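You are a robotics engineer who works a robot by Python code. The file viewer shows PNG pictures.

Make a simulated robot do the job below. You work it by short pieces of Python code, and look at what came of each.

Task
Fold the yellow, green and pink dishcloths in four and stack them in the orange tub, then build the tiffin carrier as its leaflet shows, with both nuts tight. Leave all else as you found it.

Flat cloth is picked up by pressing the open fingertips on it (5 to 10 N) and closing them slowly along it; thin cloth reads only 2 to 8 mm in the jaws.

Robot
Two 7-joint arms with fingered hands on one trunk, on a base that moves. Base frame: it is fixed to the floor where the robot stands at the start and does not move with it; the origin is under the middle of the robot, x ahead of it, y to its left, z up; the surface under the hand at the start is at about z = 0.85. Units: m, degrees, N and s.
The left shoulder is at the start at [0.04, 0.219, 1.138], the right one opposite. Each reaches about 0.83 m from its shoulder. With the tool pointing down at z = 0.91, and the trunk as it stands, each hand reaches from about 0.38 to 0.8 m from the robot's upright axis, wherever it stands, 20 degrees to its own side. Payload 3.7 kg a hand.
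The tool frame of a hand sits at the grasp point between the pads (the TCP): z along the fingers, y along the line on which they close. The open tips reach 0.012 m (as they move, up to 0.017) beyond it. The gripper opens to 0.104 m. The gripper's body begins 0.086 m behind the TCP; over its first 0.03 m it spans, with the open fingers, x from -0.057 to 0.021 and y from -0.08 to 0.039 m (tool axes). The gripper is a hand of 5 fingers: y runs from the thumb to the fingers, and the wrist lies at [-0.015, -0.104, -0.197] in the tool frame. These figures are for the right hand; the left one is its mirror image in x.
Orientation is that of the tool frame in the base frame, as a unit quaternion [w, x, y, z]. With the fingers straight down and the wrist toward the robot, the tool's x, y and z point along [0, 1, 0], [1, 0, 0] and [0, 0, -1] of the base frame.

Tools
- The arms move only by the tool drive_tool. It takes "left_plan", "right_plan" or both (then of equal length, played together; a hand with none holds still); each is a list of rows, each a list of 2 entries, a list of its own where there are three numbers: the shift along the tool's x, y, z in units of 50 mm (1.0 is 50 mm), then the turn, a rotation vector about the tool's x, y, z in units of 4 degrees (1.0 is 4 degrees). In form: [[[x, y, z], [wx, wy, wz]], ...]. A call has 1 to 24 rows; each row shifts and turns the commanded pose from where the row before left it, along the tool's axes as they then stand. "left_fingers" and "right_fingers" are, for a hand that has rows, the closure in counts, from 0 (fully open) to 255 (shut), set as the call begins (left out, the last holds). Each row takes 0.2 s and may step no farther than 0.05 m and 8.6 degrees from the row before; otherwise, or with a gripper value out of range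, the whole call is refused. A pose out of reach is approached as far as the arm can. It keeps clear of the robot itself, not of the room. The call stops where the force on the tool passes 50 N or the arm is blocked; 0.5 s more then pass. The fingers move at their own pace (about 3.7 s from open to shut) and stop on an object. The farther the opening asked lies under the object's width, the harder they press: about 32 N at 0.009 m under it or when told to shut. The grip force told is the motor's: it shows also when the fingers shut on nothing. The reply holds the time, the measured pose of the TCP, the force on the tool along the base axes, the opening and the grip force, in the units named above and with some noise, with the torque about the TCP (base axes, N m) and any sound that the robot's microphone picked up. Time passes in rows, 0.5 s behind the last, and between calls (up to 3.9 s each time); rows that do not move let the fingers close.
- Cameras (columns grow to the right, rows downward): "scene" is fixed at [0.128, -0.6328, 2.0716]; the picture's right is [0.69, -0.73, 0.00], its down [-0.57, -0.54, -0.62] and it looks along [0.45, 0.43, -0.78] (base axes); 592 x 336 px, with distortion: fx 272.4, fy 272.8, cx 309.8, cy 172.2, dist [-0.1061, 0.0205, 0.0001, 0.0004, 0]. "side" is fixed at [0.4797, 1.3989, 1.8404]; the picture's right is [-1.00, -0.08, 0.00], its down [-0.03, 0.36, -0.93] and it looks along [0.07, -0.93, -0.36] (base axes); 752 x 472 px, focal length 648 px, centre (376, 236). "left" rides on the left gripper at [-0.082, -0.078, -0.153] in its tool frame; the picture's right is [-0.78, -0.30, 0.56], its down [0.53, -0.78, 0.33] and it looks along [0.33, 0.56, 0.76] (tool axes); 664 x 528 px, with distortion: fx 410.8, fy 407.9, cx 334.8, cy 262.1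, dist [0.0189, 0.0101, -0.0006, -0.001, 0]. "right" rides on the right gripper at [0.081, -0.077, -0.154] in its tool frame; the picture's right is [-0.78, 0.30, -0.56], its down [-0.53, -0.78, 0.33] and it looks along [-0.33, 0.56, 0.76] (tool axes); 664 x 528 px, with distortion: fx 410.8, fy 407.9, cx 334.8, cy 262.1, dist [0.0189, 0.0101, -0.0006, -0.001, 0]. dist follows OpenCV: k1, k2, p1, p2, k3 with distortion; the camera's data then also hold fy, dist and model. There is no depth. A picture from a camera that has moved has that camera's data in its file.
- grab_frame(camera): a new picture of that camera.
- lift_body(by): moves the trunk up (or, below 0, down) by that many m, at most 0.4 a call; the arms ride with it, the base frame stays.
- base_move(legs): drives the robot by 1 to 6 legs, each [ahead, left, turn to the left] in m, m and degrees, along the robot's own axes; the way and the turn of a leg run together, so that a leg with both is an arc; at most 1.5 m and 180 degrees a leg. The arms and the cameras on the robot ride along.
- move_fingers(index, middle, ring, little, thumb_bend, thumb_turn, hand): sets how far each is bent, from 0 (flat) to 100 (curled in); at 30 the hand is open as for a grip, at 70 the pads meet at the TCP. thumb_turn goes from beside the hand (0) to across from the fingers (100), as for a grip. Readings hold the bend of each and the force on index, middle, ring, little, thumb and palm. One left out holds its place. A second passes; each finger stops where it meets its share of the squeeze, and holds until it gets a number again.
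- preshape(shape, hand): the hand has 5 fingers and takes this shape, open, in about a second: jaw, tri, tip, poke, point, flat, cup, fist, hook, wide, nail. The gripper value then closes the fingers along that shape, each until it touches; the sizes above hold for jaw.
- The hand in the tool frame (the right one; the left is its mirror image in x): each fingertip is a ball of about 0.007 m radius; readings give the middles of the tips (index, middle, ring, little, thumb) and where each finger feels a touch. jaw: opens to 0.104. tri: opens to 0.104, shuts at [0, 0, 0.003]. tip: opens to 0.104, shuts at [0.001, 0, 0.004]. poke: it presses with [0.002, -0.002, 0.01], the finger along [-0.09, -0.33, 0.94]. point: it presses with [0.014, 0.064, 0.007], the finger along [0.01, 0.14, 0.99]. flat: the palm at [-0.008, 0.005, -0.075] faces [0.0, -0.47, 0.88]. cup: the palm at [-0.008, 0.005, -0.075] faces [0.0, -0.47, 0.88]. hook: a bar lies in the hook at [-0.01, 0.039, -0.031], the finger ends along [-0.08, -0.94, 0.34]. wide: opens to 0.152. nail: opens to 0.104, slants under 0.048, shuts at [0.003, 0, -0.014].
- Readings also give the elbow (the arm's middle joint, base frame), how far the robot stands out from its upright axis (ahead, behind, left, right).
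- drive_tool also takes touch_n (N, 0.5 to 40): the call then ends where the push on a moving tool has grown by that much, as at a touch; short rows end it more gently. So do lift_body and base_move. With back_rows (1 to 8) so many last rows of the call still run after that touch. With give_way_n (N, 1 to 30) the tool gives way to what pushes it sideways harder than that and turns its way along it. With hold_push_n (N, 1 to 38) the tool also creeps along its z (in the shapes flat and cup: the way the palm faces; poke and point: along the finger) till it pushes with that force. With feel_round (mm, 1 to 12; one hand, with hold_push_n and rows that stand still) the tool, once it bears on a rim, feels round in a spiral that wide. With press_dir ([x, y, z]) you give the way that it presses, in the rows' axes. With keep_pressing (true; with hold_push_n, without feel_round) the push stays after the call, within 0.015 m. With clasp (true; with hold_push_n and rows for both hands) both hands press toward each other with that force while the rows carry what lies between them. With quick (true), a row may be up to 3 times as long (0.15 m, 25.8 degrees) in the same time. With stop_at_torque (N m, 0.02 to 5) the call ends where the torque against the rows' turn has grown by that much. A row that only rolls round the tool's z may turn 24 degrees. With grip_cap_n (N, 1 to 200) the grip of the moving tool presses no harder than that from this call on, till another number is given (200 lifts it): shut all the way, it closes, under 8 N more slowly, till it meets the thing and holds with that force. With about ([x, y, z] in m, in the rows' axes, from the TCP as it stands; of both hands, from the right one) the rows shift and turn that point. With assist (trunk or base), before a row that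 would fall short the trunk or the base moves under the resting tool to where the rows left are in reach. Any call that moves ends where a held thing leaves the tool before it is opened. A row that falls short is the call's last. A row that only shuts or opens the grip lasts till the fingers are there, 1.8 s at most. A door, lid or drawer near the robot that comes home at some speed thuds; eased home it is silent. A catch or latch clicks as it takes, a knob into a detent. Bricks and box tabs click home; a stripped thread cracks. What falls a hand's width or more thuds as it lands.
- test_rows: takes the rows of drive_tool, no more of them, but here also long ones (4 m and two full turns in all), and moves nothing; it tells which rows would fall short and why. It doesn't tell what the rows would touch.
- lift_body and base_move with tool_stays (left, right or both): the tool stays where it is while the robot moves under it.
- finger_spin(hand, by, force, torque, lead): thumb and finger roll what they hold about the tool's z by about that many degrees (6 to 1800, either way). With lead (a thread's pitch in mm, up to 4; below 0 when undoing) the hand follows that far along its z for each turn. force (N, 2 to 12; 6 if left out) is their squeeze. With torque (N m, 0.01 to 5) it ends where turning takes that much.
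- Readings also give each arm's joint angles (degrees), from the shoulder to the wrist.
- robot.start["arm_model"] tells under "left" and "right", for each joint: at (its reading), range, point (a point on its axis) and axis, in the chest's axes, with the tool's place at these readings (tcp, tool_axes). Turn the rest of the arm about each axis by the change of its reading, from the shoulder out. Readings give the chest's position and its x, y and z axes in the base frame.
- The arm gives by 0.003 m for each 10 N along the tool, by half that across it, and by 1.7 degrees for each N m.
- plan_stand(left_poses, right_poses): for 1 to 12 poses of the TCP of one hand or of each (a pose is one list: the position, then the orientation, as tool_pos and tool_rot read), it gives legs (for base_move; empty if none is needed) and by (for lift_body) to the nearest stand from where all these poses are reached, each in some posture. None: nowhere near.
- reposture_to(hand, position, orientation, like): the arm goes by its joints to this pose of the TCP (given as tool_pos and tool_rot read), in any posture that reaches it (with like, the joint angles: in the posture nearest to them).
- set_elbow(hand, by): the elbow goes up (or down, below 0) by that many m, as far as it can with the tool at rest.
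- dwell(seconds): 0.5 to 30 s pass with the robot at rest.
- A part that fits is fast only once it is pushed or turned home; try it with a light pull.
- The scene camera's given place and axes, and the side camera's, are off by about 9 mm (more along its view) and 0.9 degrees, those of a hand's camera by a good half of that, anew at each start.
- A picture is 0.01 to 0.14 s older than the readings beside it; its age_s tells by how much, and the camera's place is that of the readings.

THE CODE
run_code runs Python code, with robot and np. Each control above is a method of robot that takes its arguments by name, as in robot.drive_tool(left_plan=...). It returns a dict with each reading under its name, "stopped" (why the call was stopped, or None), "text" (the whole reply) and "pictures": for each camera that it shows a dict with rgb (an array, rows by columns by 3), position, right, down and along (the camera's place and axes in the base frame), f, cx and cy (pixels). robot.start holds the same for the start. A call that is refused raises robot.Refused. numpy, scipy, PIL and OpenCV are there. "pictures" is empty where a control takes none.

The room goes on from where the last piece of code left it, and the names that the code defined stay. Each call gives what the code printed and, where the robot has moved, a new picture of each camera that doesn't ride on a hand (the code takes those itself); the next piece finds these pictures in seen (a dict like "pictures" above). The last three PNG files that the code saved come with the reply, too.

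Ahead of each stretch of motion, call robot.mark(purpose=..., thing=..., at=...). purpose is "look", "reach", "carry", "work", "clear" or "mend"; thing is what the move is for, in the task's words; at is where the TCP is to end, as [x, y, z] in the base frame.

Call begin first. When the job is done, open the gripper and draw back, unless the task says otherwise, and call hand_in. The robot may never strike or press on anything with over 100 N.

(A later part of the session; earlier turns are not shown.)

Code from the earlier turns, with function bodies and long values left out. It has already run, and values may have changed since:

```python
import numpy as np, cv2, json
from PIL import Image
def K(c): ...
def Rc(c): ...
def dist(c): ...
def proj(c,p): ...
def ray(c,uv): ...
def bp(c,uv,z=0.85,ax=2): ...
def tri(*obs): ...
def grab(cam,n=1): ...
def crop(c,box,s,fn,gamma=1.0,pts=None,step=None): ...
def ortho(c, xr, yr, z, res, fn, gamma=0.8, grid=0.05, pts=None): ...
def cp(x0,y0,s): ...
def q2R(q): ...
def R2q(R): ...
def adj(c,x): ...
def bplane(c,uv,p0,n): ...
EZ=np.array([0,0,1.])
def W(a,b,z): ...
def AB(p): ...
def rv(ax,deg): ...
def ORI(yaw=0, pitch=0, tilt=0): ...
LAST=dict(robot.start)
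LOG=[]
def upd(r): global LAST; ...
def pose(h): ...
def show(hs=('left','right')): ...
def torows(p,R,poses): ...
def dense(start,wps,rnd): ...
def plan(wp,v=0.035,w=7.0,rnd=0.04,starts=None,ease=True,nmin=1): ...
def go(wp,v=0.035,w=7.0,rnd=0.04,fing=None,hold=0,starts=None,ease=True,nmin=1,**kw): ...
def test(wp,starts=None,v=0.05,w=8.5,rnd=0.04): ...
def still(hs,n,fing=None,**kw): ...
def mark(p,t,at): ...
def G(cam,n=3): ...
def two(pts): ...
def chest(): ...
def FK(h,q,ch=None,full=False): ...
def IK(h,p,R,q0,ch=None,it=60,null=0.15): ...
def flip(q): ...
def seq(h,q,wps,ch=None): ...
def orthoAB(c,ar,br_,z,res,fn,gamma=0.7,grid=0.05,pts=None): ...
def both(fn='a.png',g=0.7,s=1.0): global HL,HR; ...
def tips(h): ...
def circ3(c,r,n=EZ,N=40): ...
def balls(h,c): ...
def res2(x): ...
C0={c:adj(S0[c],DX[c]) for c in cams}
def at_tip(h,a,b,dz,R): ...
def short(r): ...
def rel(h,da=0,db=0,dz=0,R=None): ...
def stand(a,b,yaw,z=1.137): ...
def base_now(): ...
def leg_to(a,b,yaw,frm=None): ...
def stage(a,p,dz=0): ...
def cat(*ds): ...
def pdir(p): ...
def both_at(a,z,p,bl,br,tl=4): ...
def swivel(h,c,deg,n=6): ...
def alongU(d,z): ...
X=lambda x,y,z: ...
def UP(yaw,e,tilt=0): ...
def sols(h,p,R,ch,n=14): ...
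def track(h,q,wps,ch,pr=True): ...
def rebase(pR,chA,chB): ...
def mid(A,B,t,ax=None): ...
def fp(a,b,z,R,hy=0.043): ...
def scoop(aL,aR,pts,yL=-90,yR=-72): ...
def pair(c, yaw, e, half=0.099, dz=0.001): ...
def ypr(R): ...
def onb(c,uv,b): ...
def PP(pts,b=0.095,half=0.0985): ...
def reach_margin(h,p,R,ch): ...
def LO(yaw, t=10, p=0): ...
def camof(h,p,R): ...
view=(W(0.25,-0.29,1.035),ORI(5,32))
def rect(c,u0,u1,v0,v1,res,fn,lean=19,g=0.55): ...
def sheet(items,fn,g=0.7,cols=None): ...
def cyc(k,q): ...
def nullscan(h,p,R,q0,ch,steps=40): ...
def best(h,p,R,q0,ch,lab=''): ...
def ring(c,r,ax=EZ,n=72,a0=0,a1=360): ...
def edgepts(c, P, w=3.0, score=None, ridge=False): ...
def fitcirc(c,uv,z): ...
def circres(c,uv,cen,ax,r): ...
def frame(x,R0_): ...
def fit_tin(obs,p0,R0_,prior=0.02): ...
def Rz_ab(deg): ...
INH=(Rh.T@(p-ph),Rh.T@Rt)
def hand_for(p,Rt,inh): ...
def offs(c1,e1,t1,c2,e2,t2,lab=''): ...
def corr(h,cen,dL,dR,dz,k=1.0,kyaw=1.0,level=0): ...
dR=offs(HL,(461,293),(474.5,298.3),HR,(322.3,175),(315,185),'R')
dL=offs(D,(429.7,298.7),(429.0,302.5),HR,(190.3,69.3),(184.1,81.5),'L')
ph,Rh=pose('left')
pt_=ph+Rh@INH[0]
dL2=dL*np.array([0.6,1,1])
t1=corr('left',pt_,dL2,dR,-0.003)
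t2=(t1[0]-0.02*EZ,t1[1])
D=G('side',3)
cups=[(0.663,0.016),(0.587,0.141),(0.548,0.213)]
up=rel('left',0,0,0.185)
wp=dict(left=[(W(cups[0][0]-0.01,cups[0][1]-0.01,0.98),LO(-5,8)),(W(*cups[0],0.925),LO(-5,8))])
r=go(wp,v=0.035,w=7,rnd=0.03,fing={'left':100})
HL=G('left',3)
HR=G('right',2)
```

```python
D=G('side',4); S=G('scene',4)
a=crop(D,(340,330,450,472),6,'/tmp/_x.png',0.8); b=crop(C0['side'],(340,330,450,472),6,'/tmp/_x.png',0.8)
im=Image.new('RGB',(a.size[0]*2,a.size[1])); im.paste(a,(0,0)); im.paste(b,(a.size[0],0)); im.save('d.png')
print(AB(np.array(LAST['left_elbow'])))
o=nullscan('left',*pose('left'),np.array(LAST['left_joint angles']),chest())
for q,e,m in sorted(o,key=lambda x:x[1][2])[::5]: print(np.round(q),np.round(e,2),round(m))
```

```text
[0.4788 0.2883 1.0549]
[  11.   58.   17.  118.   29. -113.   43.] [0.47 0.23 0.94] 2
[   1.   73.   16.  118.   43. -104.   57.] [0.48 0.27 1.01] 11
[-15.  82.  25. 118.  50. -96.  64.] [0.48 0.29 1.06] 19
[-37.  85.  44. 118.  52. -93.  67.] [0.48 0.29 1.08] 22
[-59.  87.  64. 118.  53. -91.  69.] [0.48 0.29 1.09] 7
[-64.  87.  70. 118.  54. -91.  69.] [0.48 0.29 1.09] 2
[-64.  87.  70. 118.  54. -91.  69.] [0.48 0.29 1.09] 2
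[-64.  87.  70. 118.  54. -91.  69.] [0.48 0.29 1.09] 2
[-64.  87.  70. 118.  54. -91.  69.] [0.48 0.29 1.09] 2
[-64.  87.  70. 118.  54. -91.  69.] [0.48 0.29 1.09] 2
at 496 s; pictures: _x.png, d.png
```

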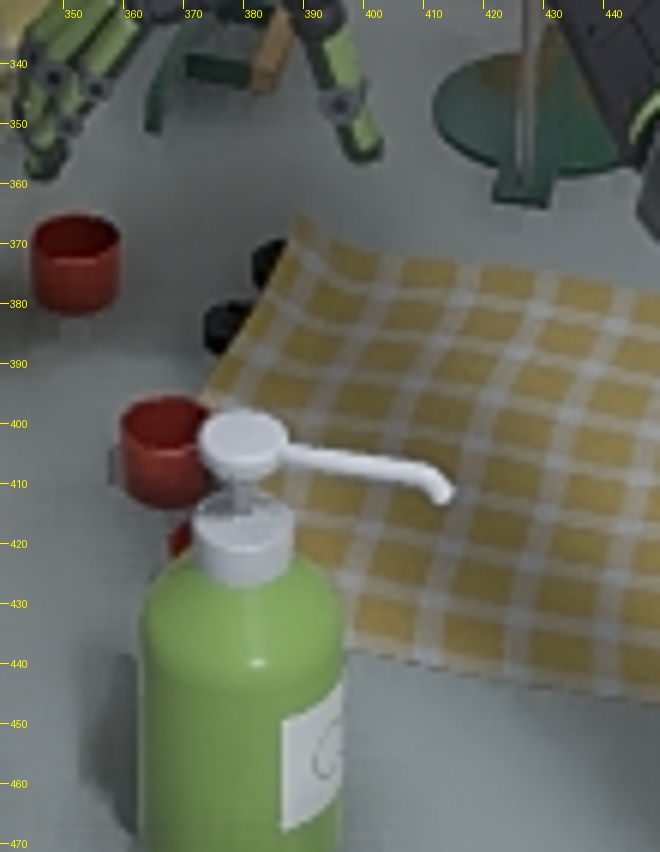

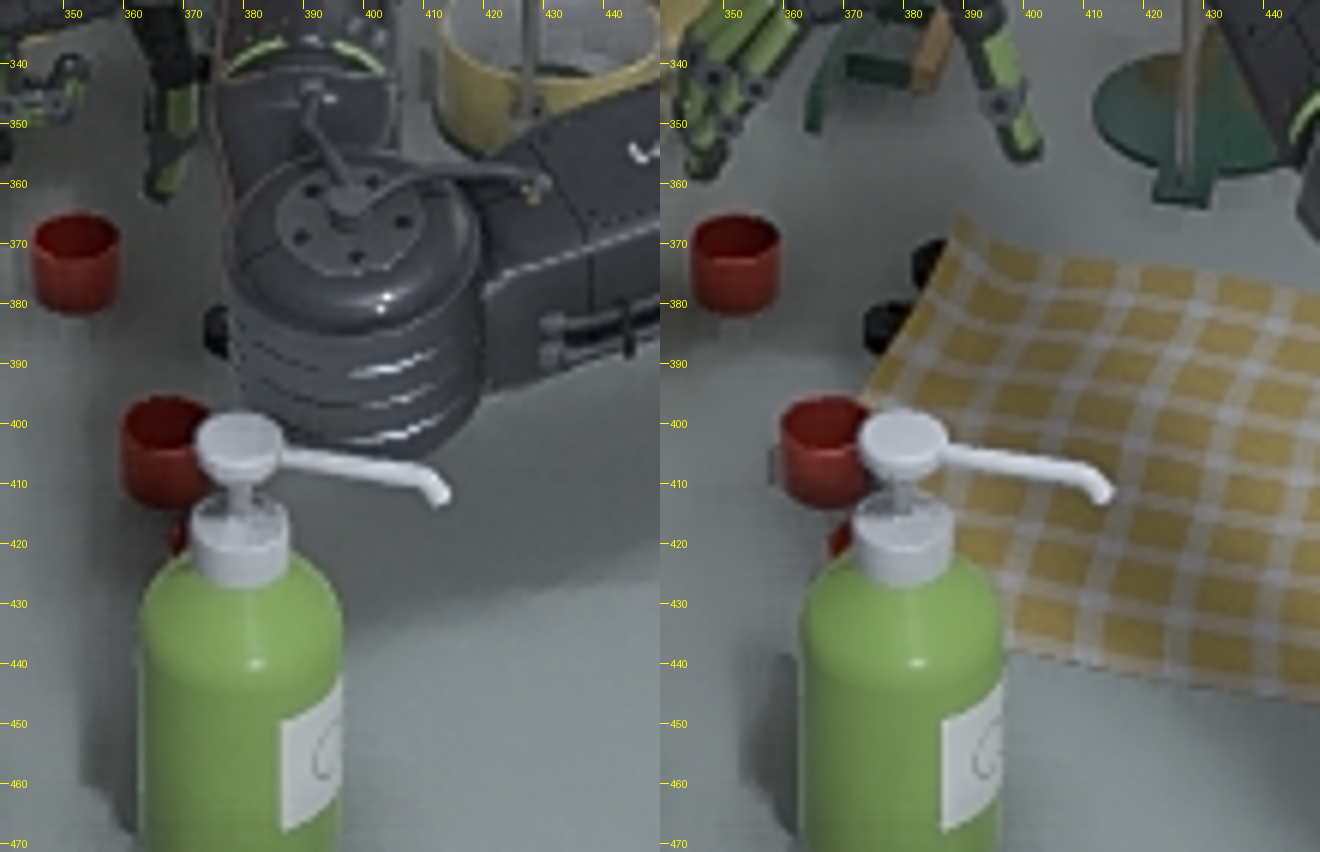

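```python
mark('reach','first cup',W(*cups[0],0.872))
r=upd(robot.lift_body(by=0.128,tool_stays='both')); print(r['stopped']); show(); print(AB(np.array(LAST['left_elbow'])))
HL=G('left',3); crop(HL,(340,280,480,410),7,'l.png',0.75)
```

```text
None
t 498.3 stopped: None base [0.0235, 0.0111, -63.8] chest z 1.2267
  left xyz [ 0.6565 -0.0921  0.924 ] abz [0.6628 0.0152 0.924 ] F [0.0, 0.2, 0.6] T [0.0, 0.04, -0.03] open 0.064 grip 0.1 ff [0.0, 0.1, 0.0, 0.1, 0.0, 0.1] 
     q [-17.1, 76.6, 6.2, 114.4, 35.8, -81.1, 73.5] elbow [0.5109, 0.212, 1.153]
  right xyz [ 0.201  -0.3251  1.0343] abz [ 0.2509 -0.2883  1.0343] F [0.2, 0.3, 0.1] T [-0.03, 0.04, -0.04] open 0.0287 grip 0.1 ff [0.0, 0.1, 0.1, 0.0, 0.0, 0.0] 
     q [60.8, 50.0, -77.1, 134.9, 31.0, -34.6, 42.0] elbow [-0.2779, -0.398, 1.1237]
[0.4699 0.2918 1.153 ]
at 498 s; pictures: scene, side, l.png
```

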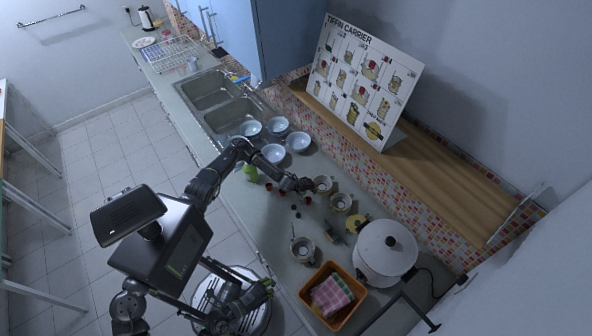

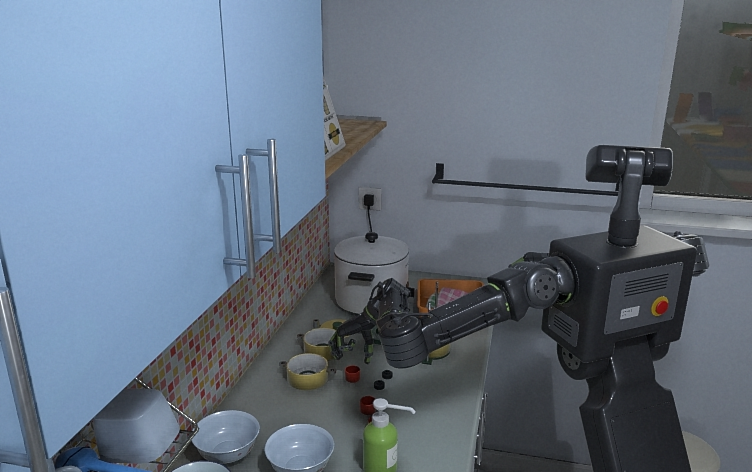

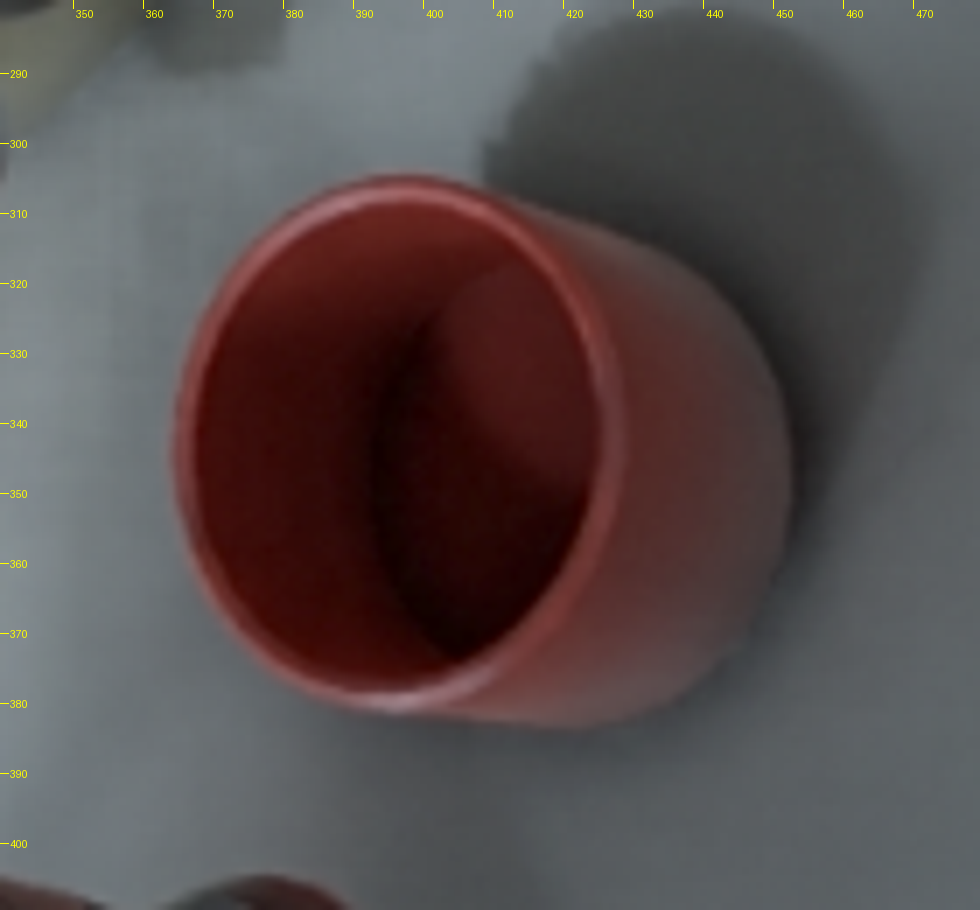

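```python
rimc=[(364,345),(370,321),(382,308.5),(397,304.3),(410,307.5),(368,363),(380,377),(395,381.3),(429,340),(424,363),(424,321)]
for z in (0.876,0.88,0.884):
    c_,r_,s_=fitcirc(HL,rimc,z); print(z,AB(c_),r_,s_)
c_,r_,s_=fitcirc(HL,[(452.5,347),(448,328),(438,317),(448,368),(436,380),(422,383.5)],0.85); print('foot',AB(c_),r_,s_)
cu=fitcirc(HL,rimc,0.88)[0]; ca,cb,_=AB(cu)
FR=(0.4805,-0.1895)
wp=dict(left=[(W(ca,cb,0.872),LO(-5,8)),(W(ca-0.01,cb-0.02,0.95),LO(-5,8)),(W(0.62,-0.17,1.0),LO(-5,8)),(W(0.56,-0.192,0.99),LO(0,8)),(W(*FR,0.95),LO(0,8)),(W(*FR,0.878),LO(0,8))])
test(wp)
wp=dict(left=[(W(ca,cb,0.872),LO(-5,8)),(W(0.62,-0.05,1.06),LO(-5,8)),(W(0.5,-0.19,1.08),LO(0,8)),(W(*FR,0.95),LO(0,8)),(W(*FR,0.878),LO(0,8))])
test(wp)
```

```text
0.876 [0.669  0.0162 0.876 ] 0.0212231623553086 0.00014084288958985484
0.88 [0.6671 0.0142 0.88  ] 0.020786266223032646 0.00013793917592086057
0.884 [0.6653 0.0123 0.884 ] 0.020349363879882214 0.00013503575639579982
foot [0.6684 0.0154 0.85  ] 0.021090421333641866 0.0001987839713378279
every row is in reach
left fingertips at the last pose, as now bent (base frame): [[0.48, -0.279, 0.873], [0.483, -0.263, 0.875], [0.439, -0.247, 0.937], [0.44, -0.237, 0.945], [0.405, -0.258, 0.875]]
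every row is in reach
left fingertips at the last pose, as now bent (base frame): [[0.48, -0.279, 0.873], [0.483, -0.263, 0.875], [0.439, -0.247, 0.937], [0.44, -0.237, 0.945], [0.405, -0.258, 0.875]]
at 498 s; pictures: scene, side
```

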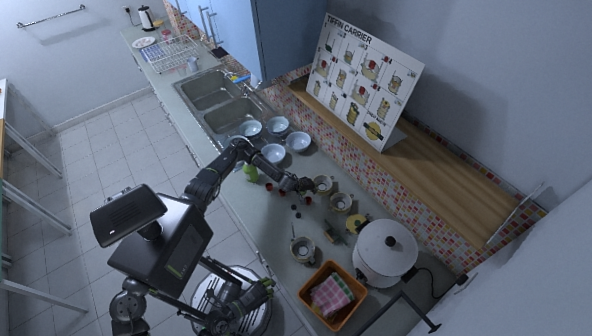

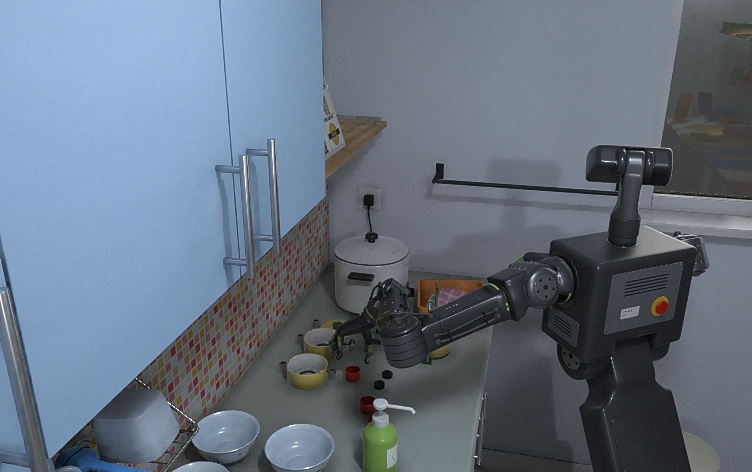

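```python
ca,cb=0.668,0.0152
r=go(dict(left=[(W(ca,cb,0.897),LO(-22,8)),(W(ca,cb,0.872),LO(-22,8))]),v=0.014,w=6,rnd=0.006,fing={'left':116}); print(short(r)); show('left'); print(AB(np.array(LAST['left_elbow'])))
r=still('left',5,fing={'left':255},grip_cap_n=8); show('left'); print(LAST['left_fingertips'])
HL=G('left',2); crop(HL,(250,220,470,440),4,'l.png',0.75)
```

```text
[]
t 499.9 stopped: None base [0.0235, 0.0111, -63.8] chest z 1.2274
  left xyz [ 0.6616 -0.0938  0.8731] abz [0.6681 0.0144 0.8731] F [0.0, 0.2, 0.3] T [-0.01, 0.02, -0.02] open 0.0566 grip 0.1 ff [0.0, 0.0, 0.1, 0.1, 0.0, 0.0] 
     q [-26.2, 72.8, 8.8, 109.6, 32.5, -62.5, 59.0] elbow [0.497, 0.228, 1.1379]
[0.4536 0.3053 1.1379]
t 502.1 stopped: None base [0.0235, 0.0111, -63.8] chest z 1.2274
  left xyz [ 0.6618 -0.0938  0.8733] abz [0.6683 0.0144 0.8733] F [0.1, 0.0, 1.0] T [0.0, 0.02, -0.01] open 0.0319 grip 5.4 ff [3.6, 2.0, 0.0, 0.1, 5.5, 0.1] 
     q [-26.2, 72.8, 8.8, 109.6, 32.6, -62.5, 58.9] elbow [0.497, 0.228, 1.1379]
[[-0.0093, 0.0231, 0.0035], [0.0075, 0.0201, 0.004], [0.0253, -0.007, -0.063], [0.036, -0.0062, -0.0688], [0.0, -0.0262, 0.0031]]
at 502 s; pictures: scene, side, l.png
```

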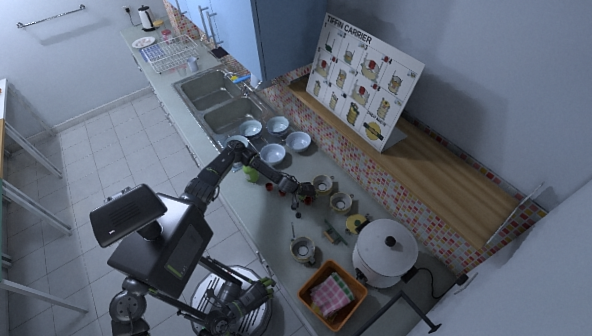

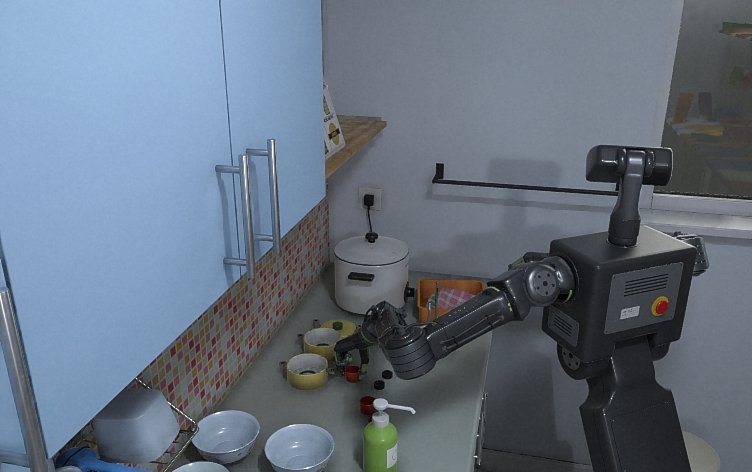

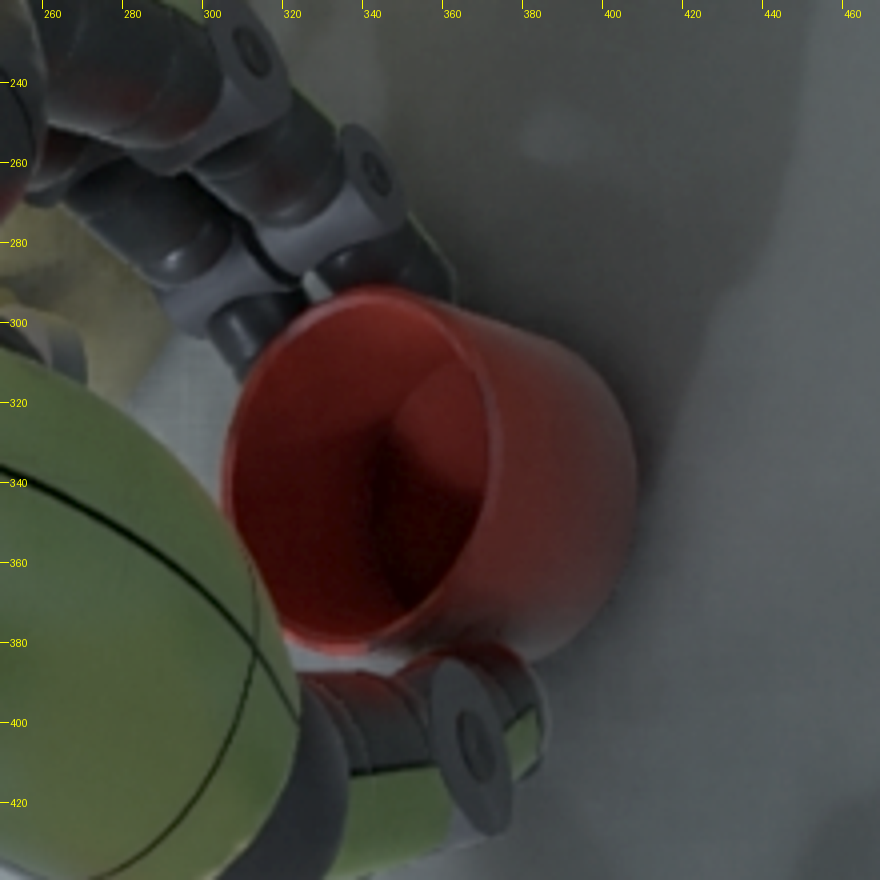

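```python
rimh=[(304.7,342),(310,315),(322,299),(343,290.5),(356,293),(320,379),(335,383),(375,328),(372,350),(362,367)]
c_,r_,s_=fitcirc(HL,rimh,0.8775); print(AB(c_),r_,s_); ph,Rh=pose('left'); CUPH=Rh.T@(c_-ph); print(CUPH)
mark('carry','first cup',W(*FR,0.879))
wp=dict(left=[rel('left',0,0,0.05),(W(0.64,-0.08,0.98),LO(-12,8)),(W(0.60,-0.188,0.99),LO(-2,8)),(W(0.52,-0.192,0.975),LO(0,8)),(W(*FR,0.95),LO(0,8)),(W(*FR,0.915),LO(0,8))])
r=go(wp,v=0.03,w=7,rnd=0.025,hold=1); print(short(r)); show('left'); print(AB(np.array(LAST['left_elbow'])))
HL=G('left',3); HR=G('right',2); crop(HL,(250,220,550,470),3.5,'l.png',0.7); crop(HR,(50,130,280,330),4,'r.png',0.7)
```

```text
[0.6698 0.0137 0.8775] 0.02106050667087252 0.0002798233433814481
[ 0.0005  0.0017 -0.0042]
[]
t 506.7 stopped: None base [0.0235, 0.0111, -63.8] chest z 1.2274
  left xyz [ 0.4436 -0.2632  0.9133] abz [ 0.4803 -0.1881  0.9133] F [0.0, 0.1, 0.3] T [0.0, 0.02, -0.02] open 0.0321 grip 7.7 ff [5.1, 2.3, 0.0, 0.0, 7.4, 0.0] 
     q [72.9, 45.3, -92.2, 114.7, 45.7, -109.0, 119.3] elbow [0.525, -0.0359, 1.1569]
[0.5239 0.0494 1.1569]
at 507 s; pictures: scene, side, l.png, r.png
```

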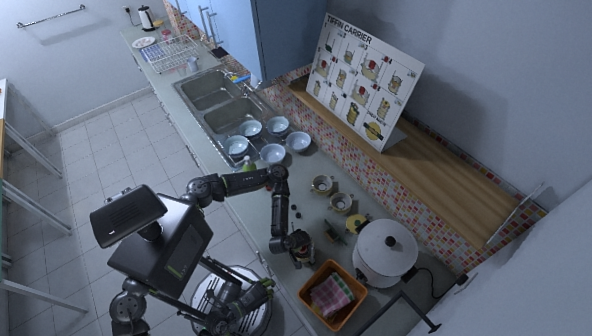

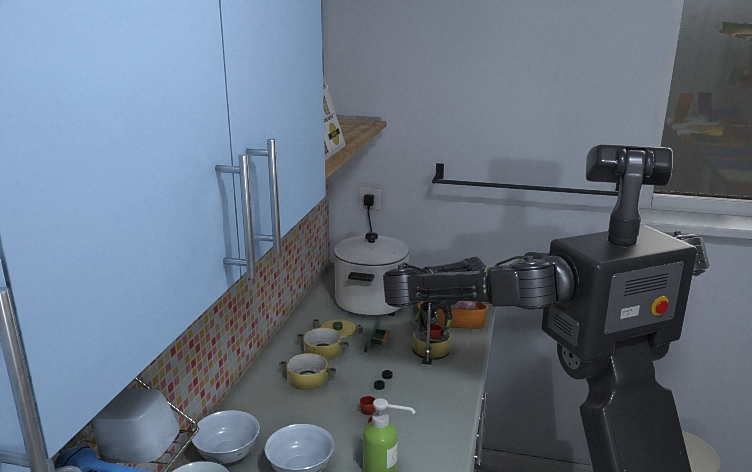

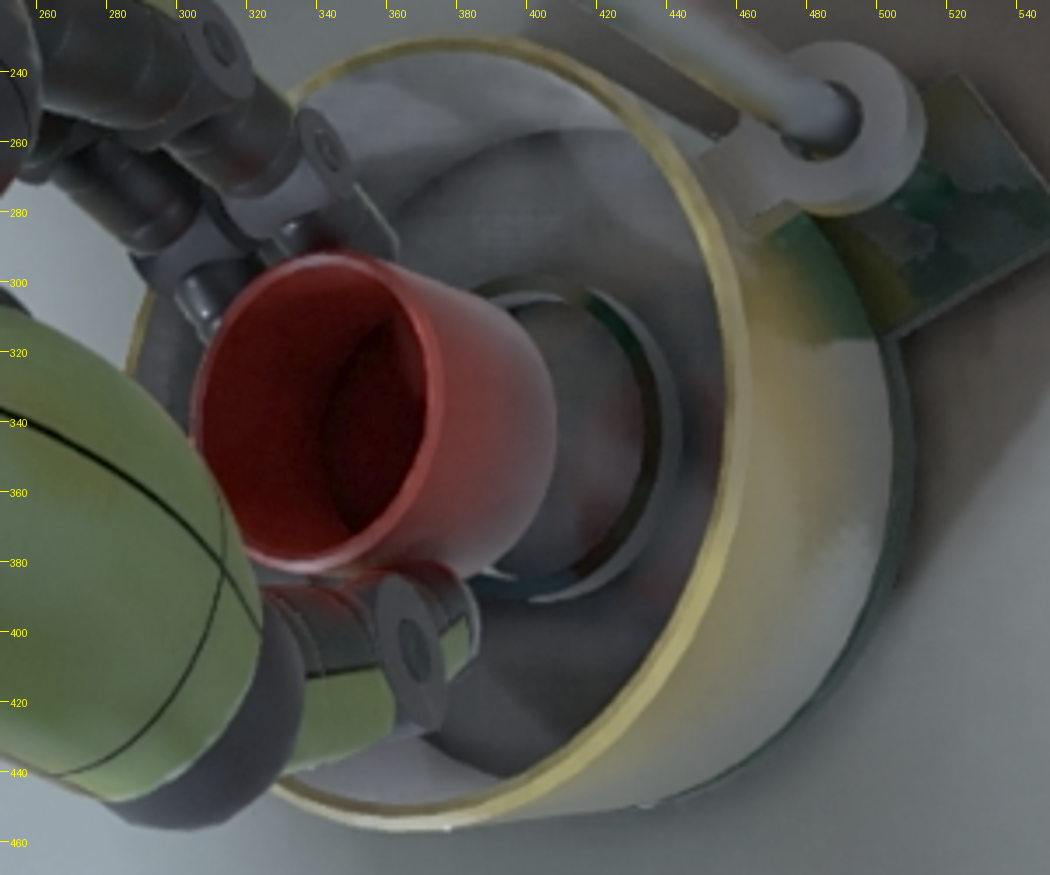

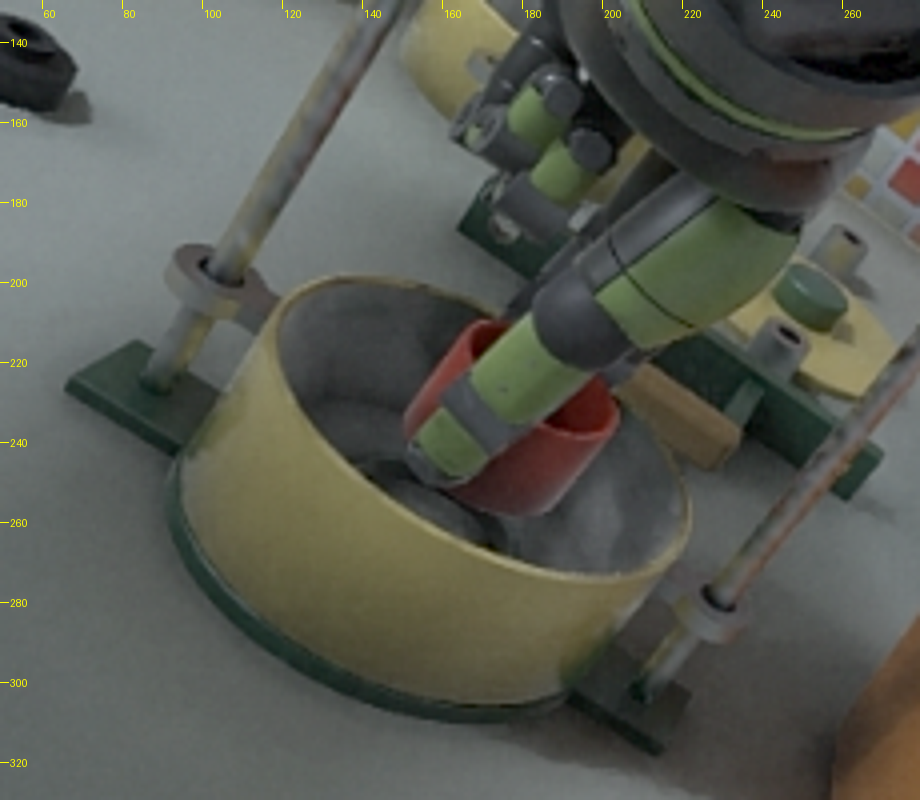

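```python
rimt=[(334,245),(355,234),(382,229),(410,235),(292,303),(286,325),(330,446),(350,454),(375,457)]
rint=[(456.5,330),(455,355),(448,382),(432,412),(410,436),(449,290),(436,264)]
for z in (0.898,0.901,0.904):
    c_,r_,s_=fitcirc(HL,rimt,z); c2,r2,s2=fitcirc(HL,rint,z); print(z,AB(c_),round(r_,4),AB(c2),round(r2,4))
ringi=[(433,340),(430,320),(418,307),(405,303),(430,360),(420,376),(405,385)]
for z in (0.862,0.865): c_,r_,s_=fitcirc(HL,ringi,z); print('ring inner',AB(c_),r_)
ph,Rh=pose('left'); cz=(ph+Rh@CUPH); print('cup top',AB(cz))
c_,r_,s_=fitcirc(HL,[(408.5,340),(404,320),(393,306),(405,360),(396,375)],cz[2]-0.0275); print('cup foot',AB(c_),r_)
```

```text
0.898 [ 0.4862 -0.1868  0.898 ] 0.0551 [ 0.4876 -0.1846  0.898 ] 0.0542
0.901 [ 0.4847 -0.1887  0.901 ] 0.0541 [ 0.486  -0.1865  0.901 ] 0.0532
0.904 [ 0.4832 -0.1906  0.904 ] 0.0531 [ 0.4844 -0.1884  0.904 ] 0.0522
ring inner [ 0.4873 -0.1852  0.862 ] 0.023430095297031408
ring inner [ 0.486  -0.1868  0.865 ] 0.02306949915017895
cup top [ 0.482  -0.1882  0.9175]
cup foot [ 0.4825 -0.1872  0.89  ] 0.02165433190851527
at 507 s; pictures: none, as the robot has not moved
```

```python
r=go(dict(left=[rel('left',0.0036,0.0008,-0.014),rel('left',0.0036,0.0008,-0.038)]),v=0.005,rnd=0.004,touch_n=2.5); print(short(r)); show('left'); print(AB(np.array(LAST['left_elbow'])))
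HL=G('left',2); crop(HL,(250,220,500,470),3.5,'l.png',0.65)
```

```text
STOP stopped in row 9 (left hand): the force on the tool changed by as much as was asked; the commanded pose now lies on the row's line, as far along as the tool got
[]
t 509.1 stopped: stopped in row 9 (left hand): the force on the tool changed by as much as was asked; the commanded pose now lies on the row's line, as far along as the tool got base [0.0235, 0.0111, -63.8] chest z 1.2274
  left xyz [ 0.447  -0.2632  0.8806] abz [ 0.4837 -0.1875  0.8806] F [0.7, 1.0, 1.8] T [-0.01, 0.06, -0.04] open 0.0333 grip 6.9 ff [4.9, 1.9, 0.0, 0.0, 6.4, 0.0] 
     q [69.4, 44.6, -93.7, 111.7, 41.9, -105.6, 119.7] elbow [0.5218, -0.035, 1.1421]
[0.5206 0.0498 1.1421]
at 509 s; pictures: scene, side, l.png
```

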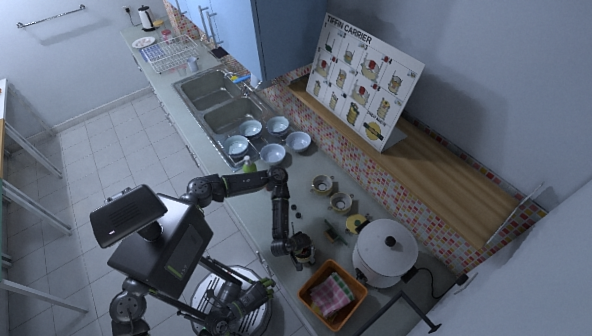

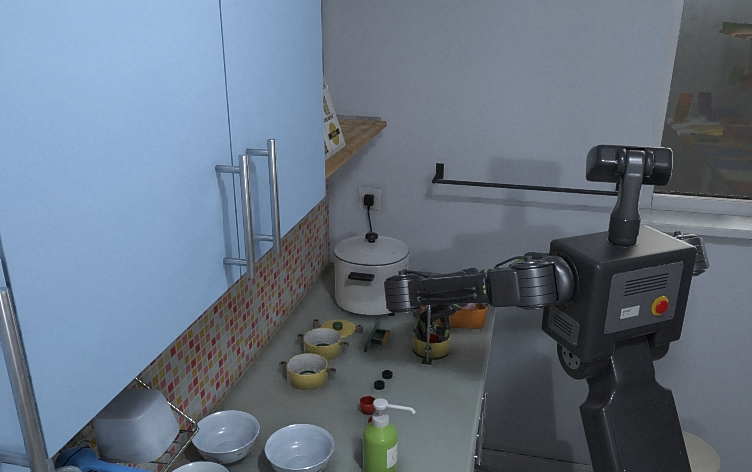

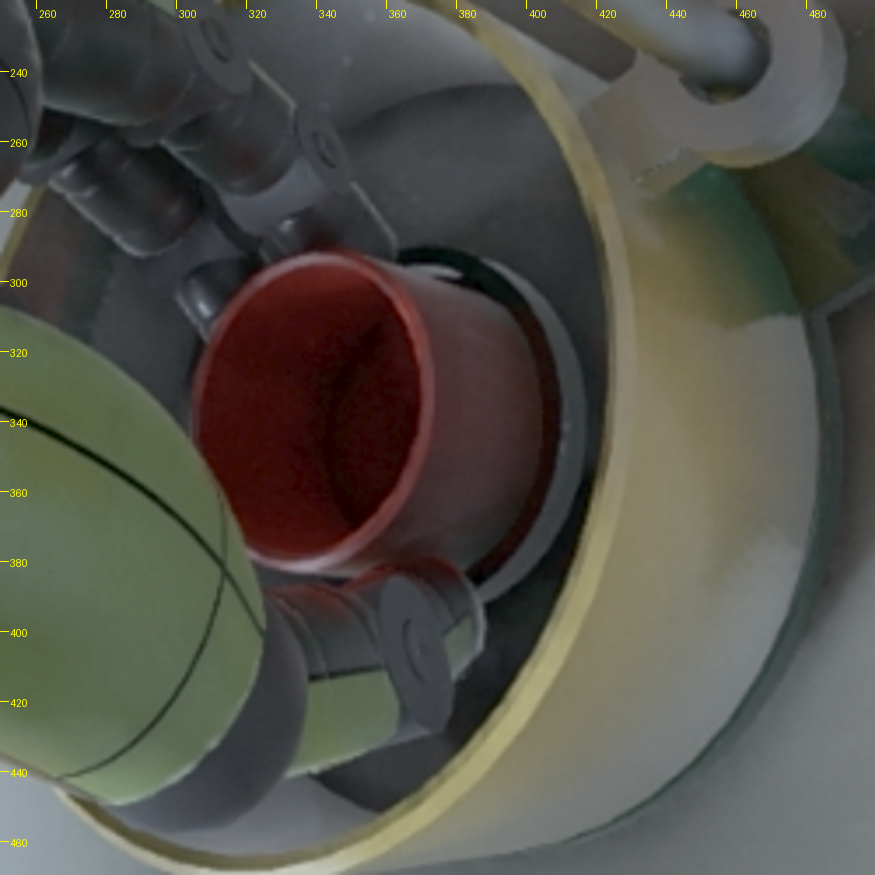

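```python
mark('clear','first cup',W(0.49,-0.19,0.975))
r=still('left',3,fing={'left':138}); print(LAST['left_opening'],LAST['left_finger forces'])
a,b=0.783,0.040; y=-83+0.4
wp=dict(left=[rel('left',0,0,0.06),(W(0.52,-0.19,0.985),LO(0,8)),(W(0.63,-0.185,1.0),LO(-8,8)),(W(0.755,-0.07,1.0),LO(-55,10)),(W(a,b,0.96),LO(y))])
test(wp)
mark('reach','second tin',W(a,b,0.882))
r=go(wp,v=0.04,w=8,rnd=0.03); print(short(r)); show('left'); print(AB(np.array(LAST['left_elbow'])))
r=upd(robot.preshape(shape='wide',hand='left'))
HL=G('left',3); HR=G('right',2); crop(HL,(0,0,664,528),2,'l.png',0.8); crop(HR,(50,130,280,330),4,'r.png',0.7)
```

```text
0.0446 [0.0, 15.7, 0.0, 0.0, 13.2, 0.0]
every row is in reach
left fingertips at the last pose, as now bent (base frame): [[0.772, -0.119, 0.952], [0.789, -0.117, 0.955], [0.796, -0.081, 1.016], [0.806, -0.081, 1.025], [0.782, -0.06, 0.955]]
[]
t 515.1 stopped: None base [0.0235, 0.0111, -63.8] chest z 1.2281
  left xyz [ 0.782  -0.0877  0.9584] abz [0.7859 0.0398 0.9584] F [0.0, 0.4, 0.5] T [0.0, -0.01, -0.01] open 0.0464 grip 0.0 ff [0.0, 0.0, 0.0, 0.0, 0.0, 0.0] 
     q [76.3, 87.8, -90.4, 64.3, 127.0, -50.4, -70.7] elbow [0.532, 0.1851, 1.2209]
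[0.4951 0.2686 1.2209]
at 516 s; pictures: scene, side, l.png, r.png
```

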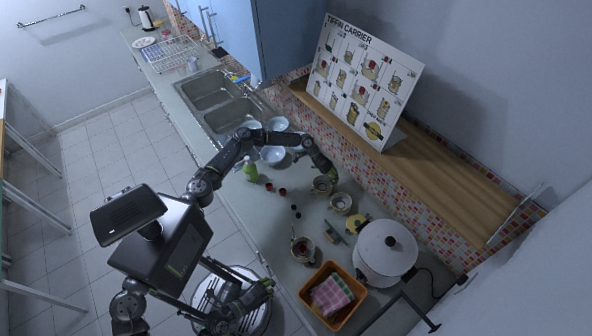

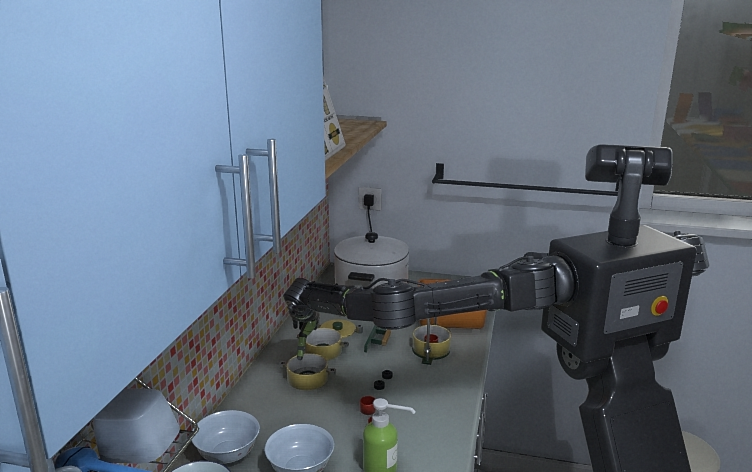

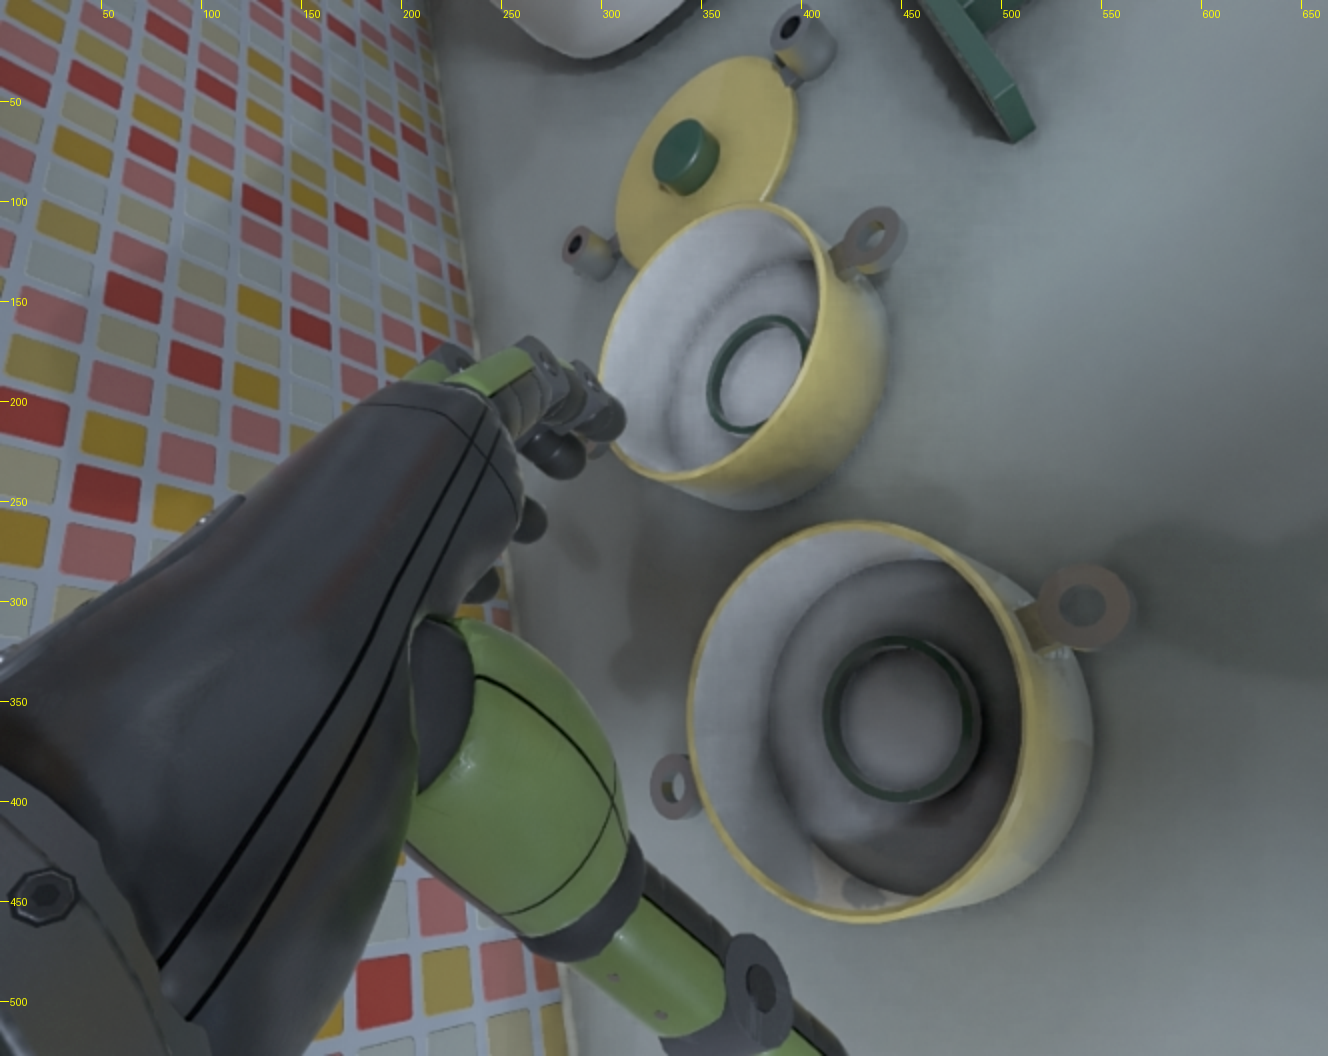

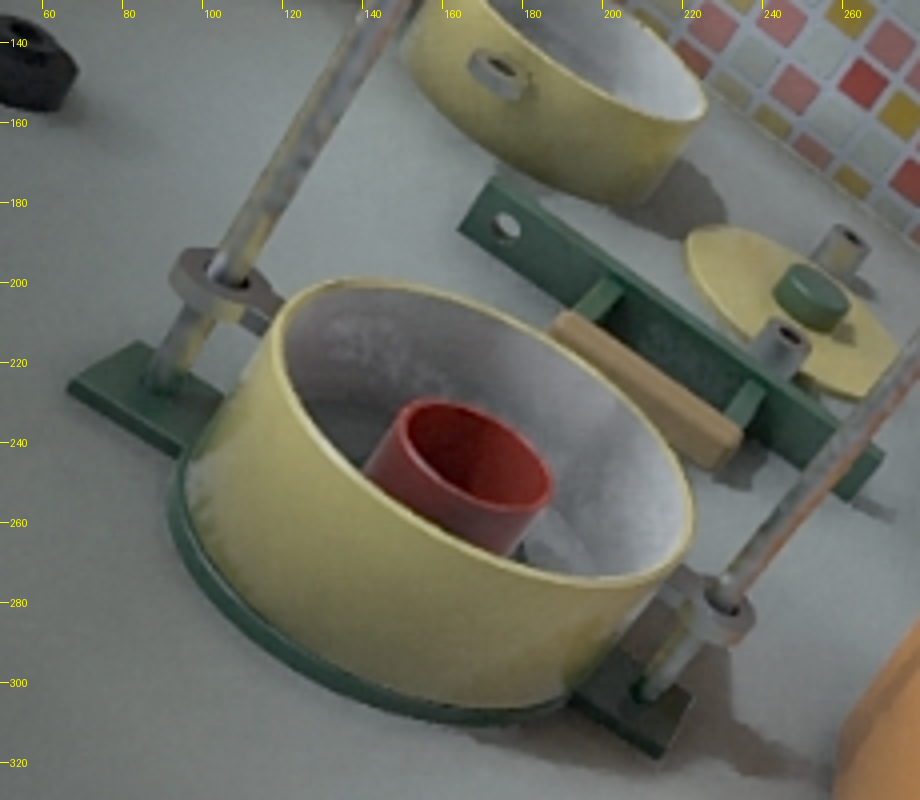

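```python
for l in LOG[-5:]: print(l['clock'],[x for x in l['text'].split('\n') if 'sound' in x.lower() or 'heard' in x.lower() or 'thud' in x.lower()], [k for k in l if 'sound' in k])
print('cup top by right cam',AB(fitcirc(HR,[(149,237),(157,229),(170,231),(183,241),(187.5,251),(182,257),(168,256),(156,248)],0.8845)[0]),'tin',AB(fitcirc(HR,[(118,211),(124,201),(138,198),(160,202),(190,216),(212,236),(222.5,258),(215,272),(200,276)],0.901)[0]))
rim=[(342.5,355),(350,315),(375,278),(405,262),(430,259),(460,265),(344,380),(360,417),(390,448),(430,461),(455,458)]
c_,r_,s_=fitcirc(HL,rim,0.897); print(AB(c_),r_,s_)
e1=bp(HL,(540.5,302),0.887)[0]; e2=bp(HL,(336,392.5),0.887)[0]; print(AB(e1),AB(e2),AB((e1+e2)/2),np.linalg.norm(e1-e2),np.degrees(np.arctan2(*(AB(e2)-AB(e1))[[1,0]])))
e1=bp(HL,(436.5,117),0.887)[0]; c2,r2,_=fitcirc(HL,[(298.5,185),(306,155),(325,126),(350,106),(375,99.5),(395,106)],0.897); print('C',AB(e1),AB(c2),r2)
print('lid',AB(bp(HL,(394,12.5),0.87)[0]),AB(bp(HL,(286,121.5),0.87)[0]))
```

```text
506.7 [] []
509.1 [] []
511.4 [] []
515.1 [] []
516.0 [] []
cup top by right cam [ 0.4858 -0.1875  0.8845] tin [ 0.4751 -0.1881  0.901 ]
[0.7866 0.0389 0.897 ] 0.0550996150894157 0.0005670038934745018
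[0.7171 0.0385 0.887 ] [0.8593 0.0386 0.887 ] [0.7882 0.0385 0.887 ] 0.14224778243435118 0.05753062687177142
C [ 0.722  -0.1033  0.887 ] [ 0.7939 -0.111   0.897 ] 0.05448468773100379
lid [ 0.7195 -0.2478  0.87  ] [ 0.8644 -0.2508  0.87  ]
at 516 s; pictures: none, as the robot has not moved
```

```python
HR=G('right',6); S=G('scene',10); D=G('side',10)
cen=W(0.480,-0.188,0)
pts=np.r_[ring(cen+0.8985*EZ,0.0545),ring(cen+0.882*EZ,0.021,n=36)]
crop(HR,(105,190,235,290),9,'r.png',0.7,pts=pts)
a=crop(S,(285,232,321,268),18,'/tmp/_x.png',0.7); b=crop(D,(406,318,454,366),13.5,'/tmp/_x.png',0.7)
im=Image.new('RGB',(1296,648)); im.paste(a,(0,0)); im.paste(b,(648,0)); im.save('d.png')
```

```text
at 516 s; pictures: r.png, _x.png, d.png
```

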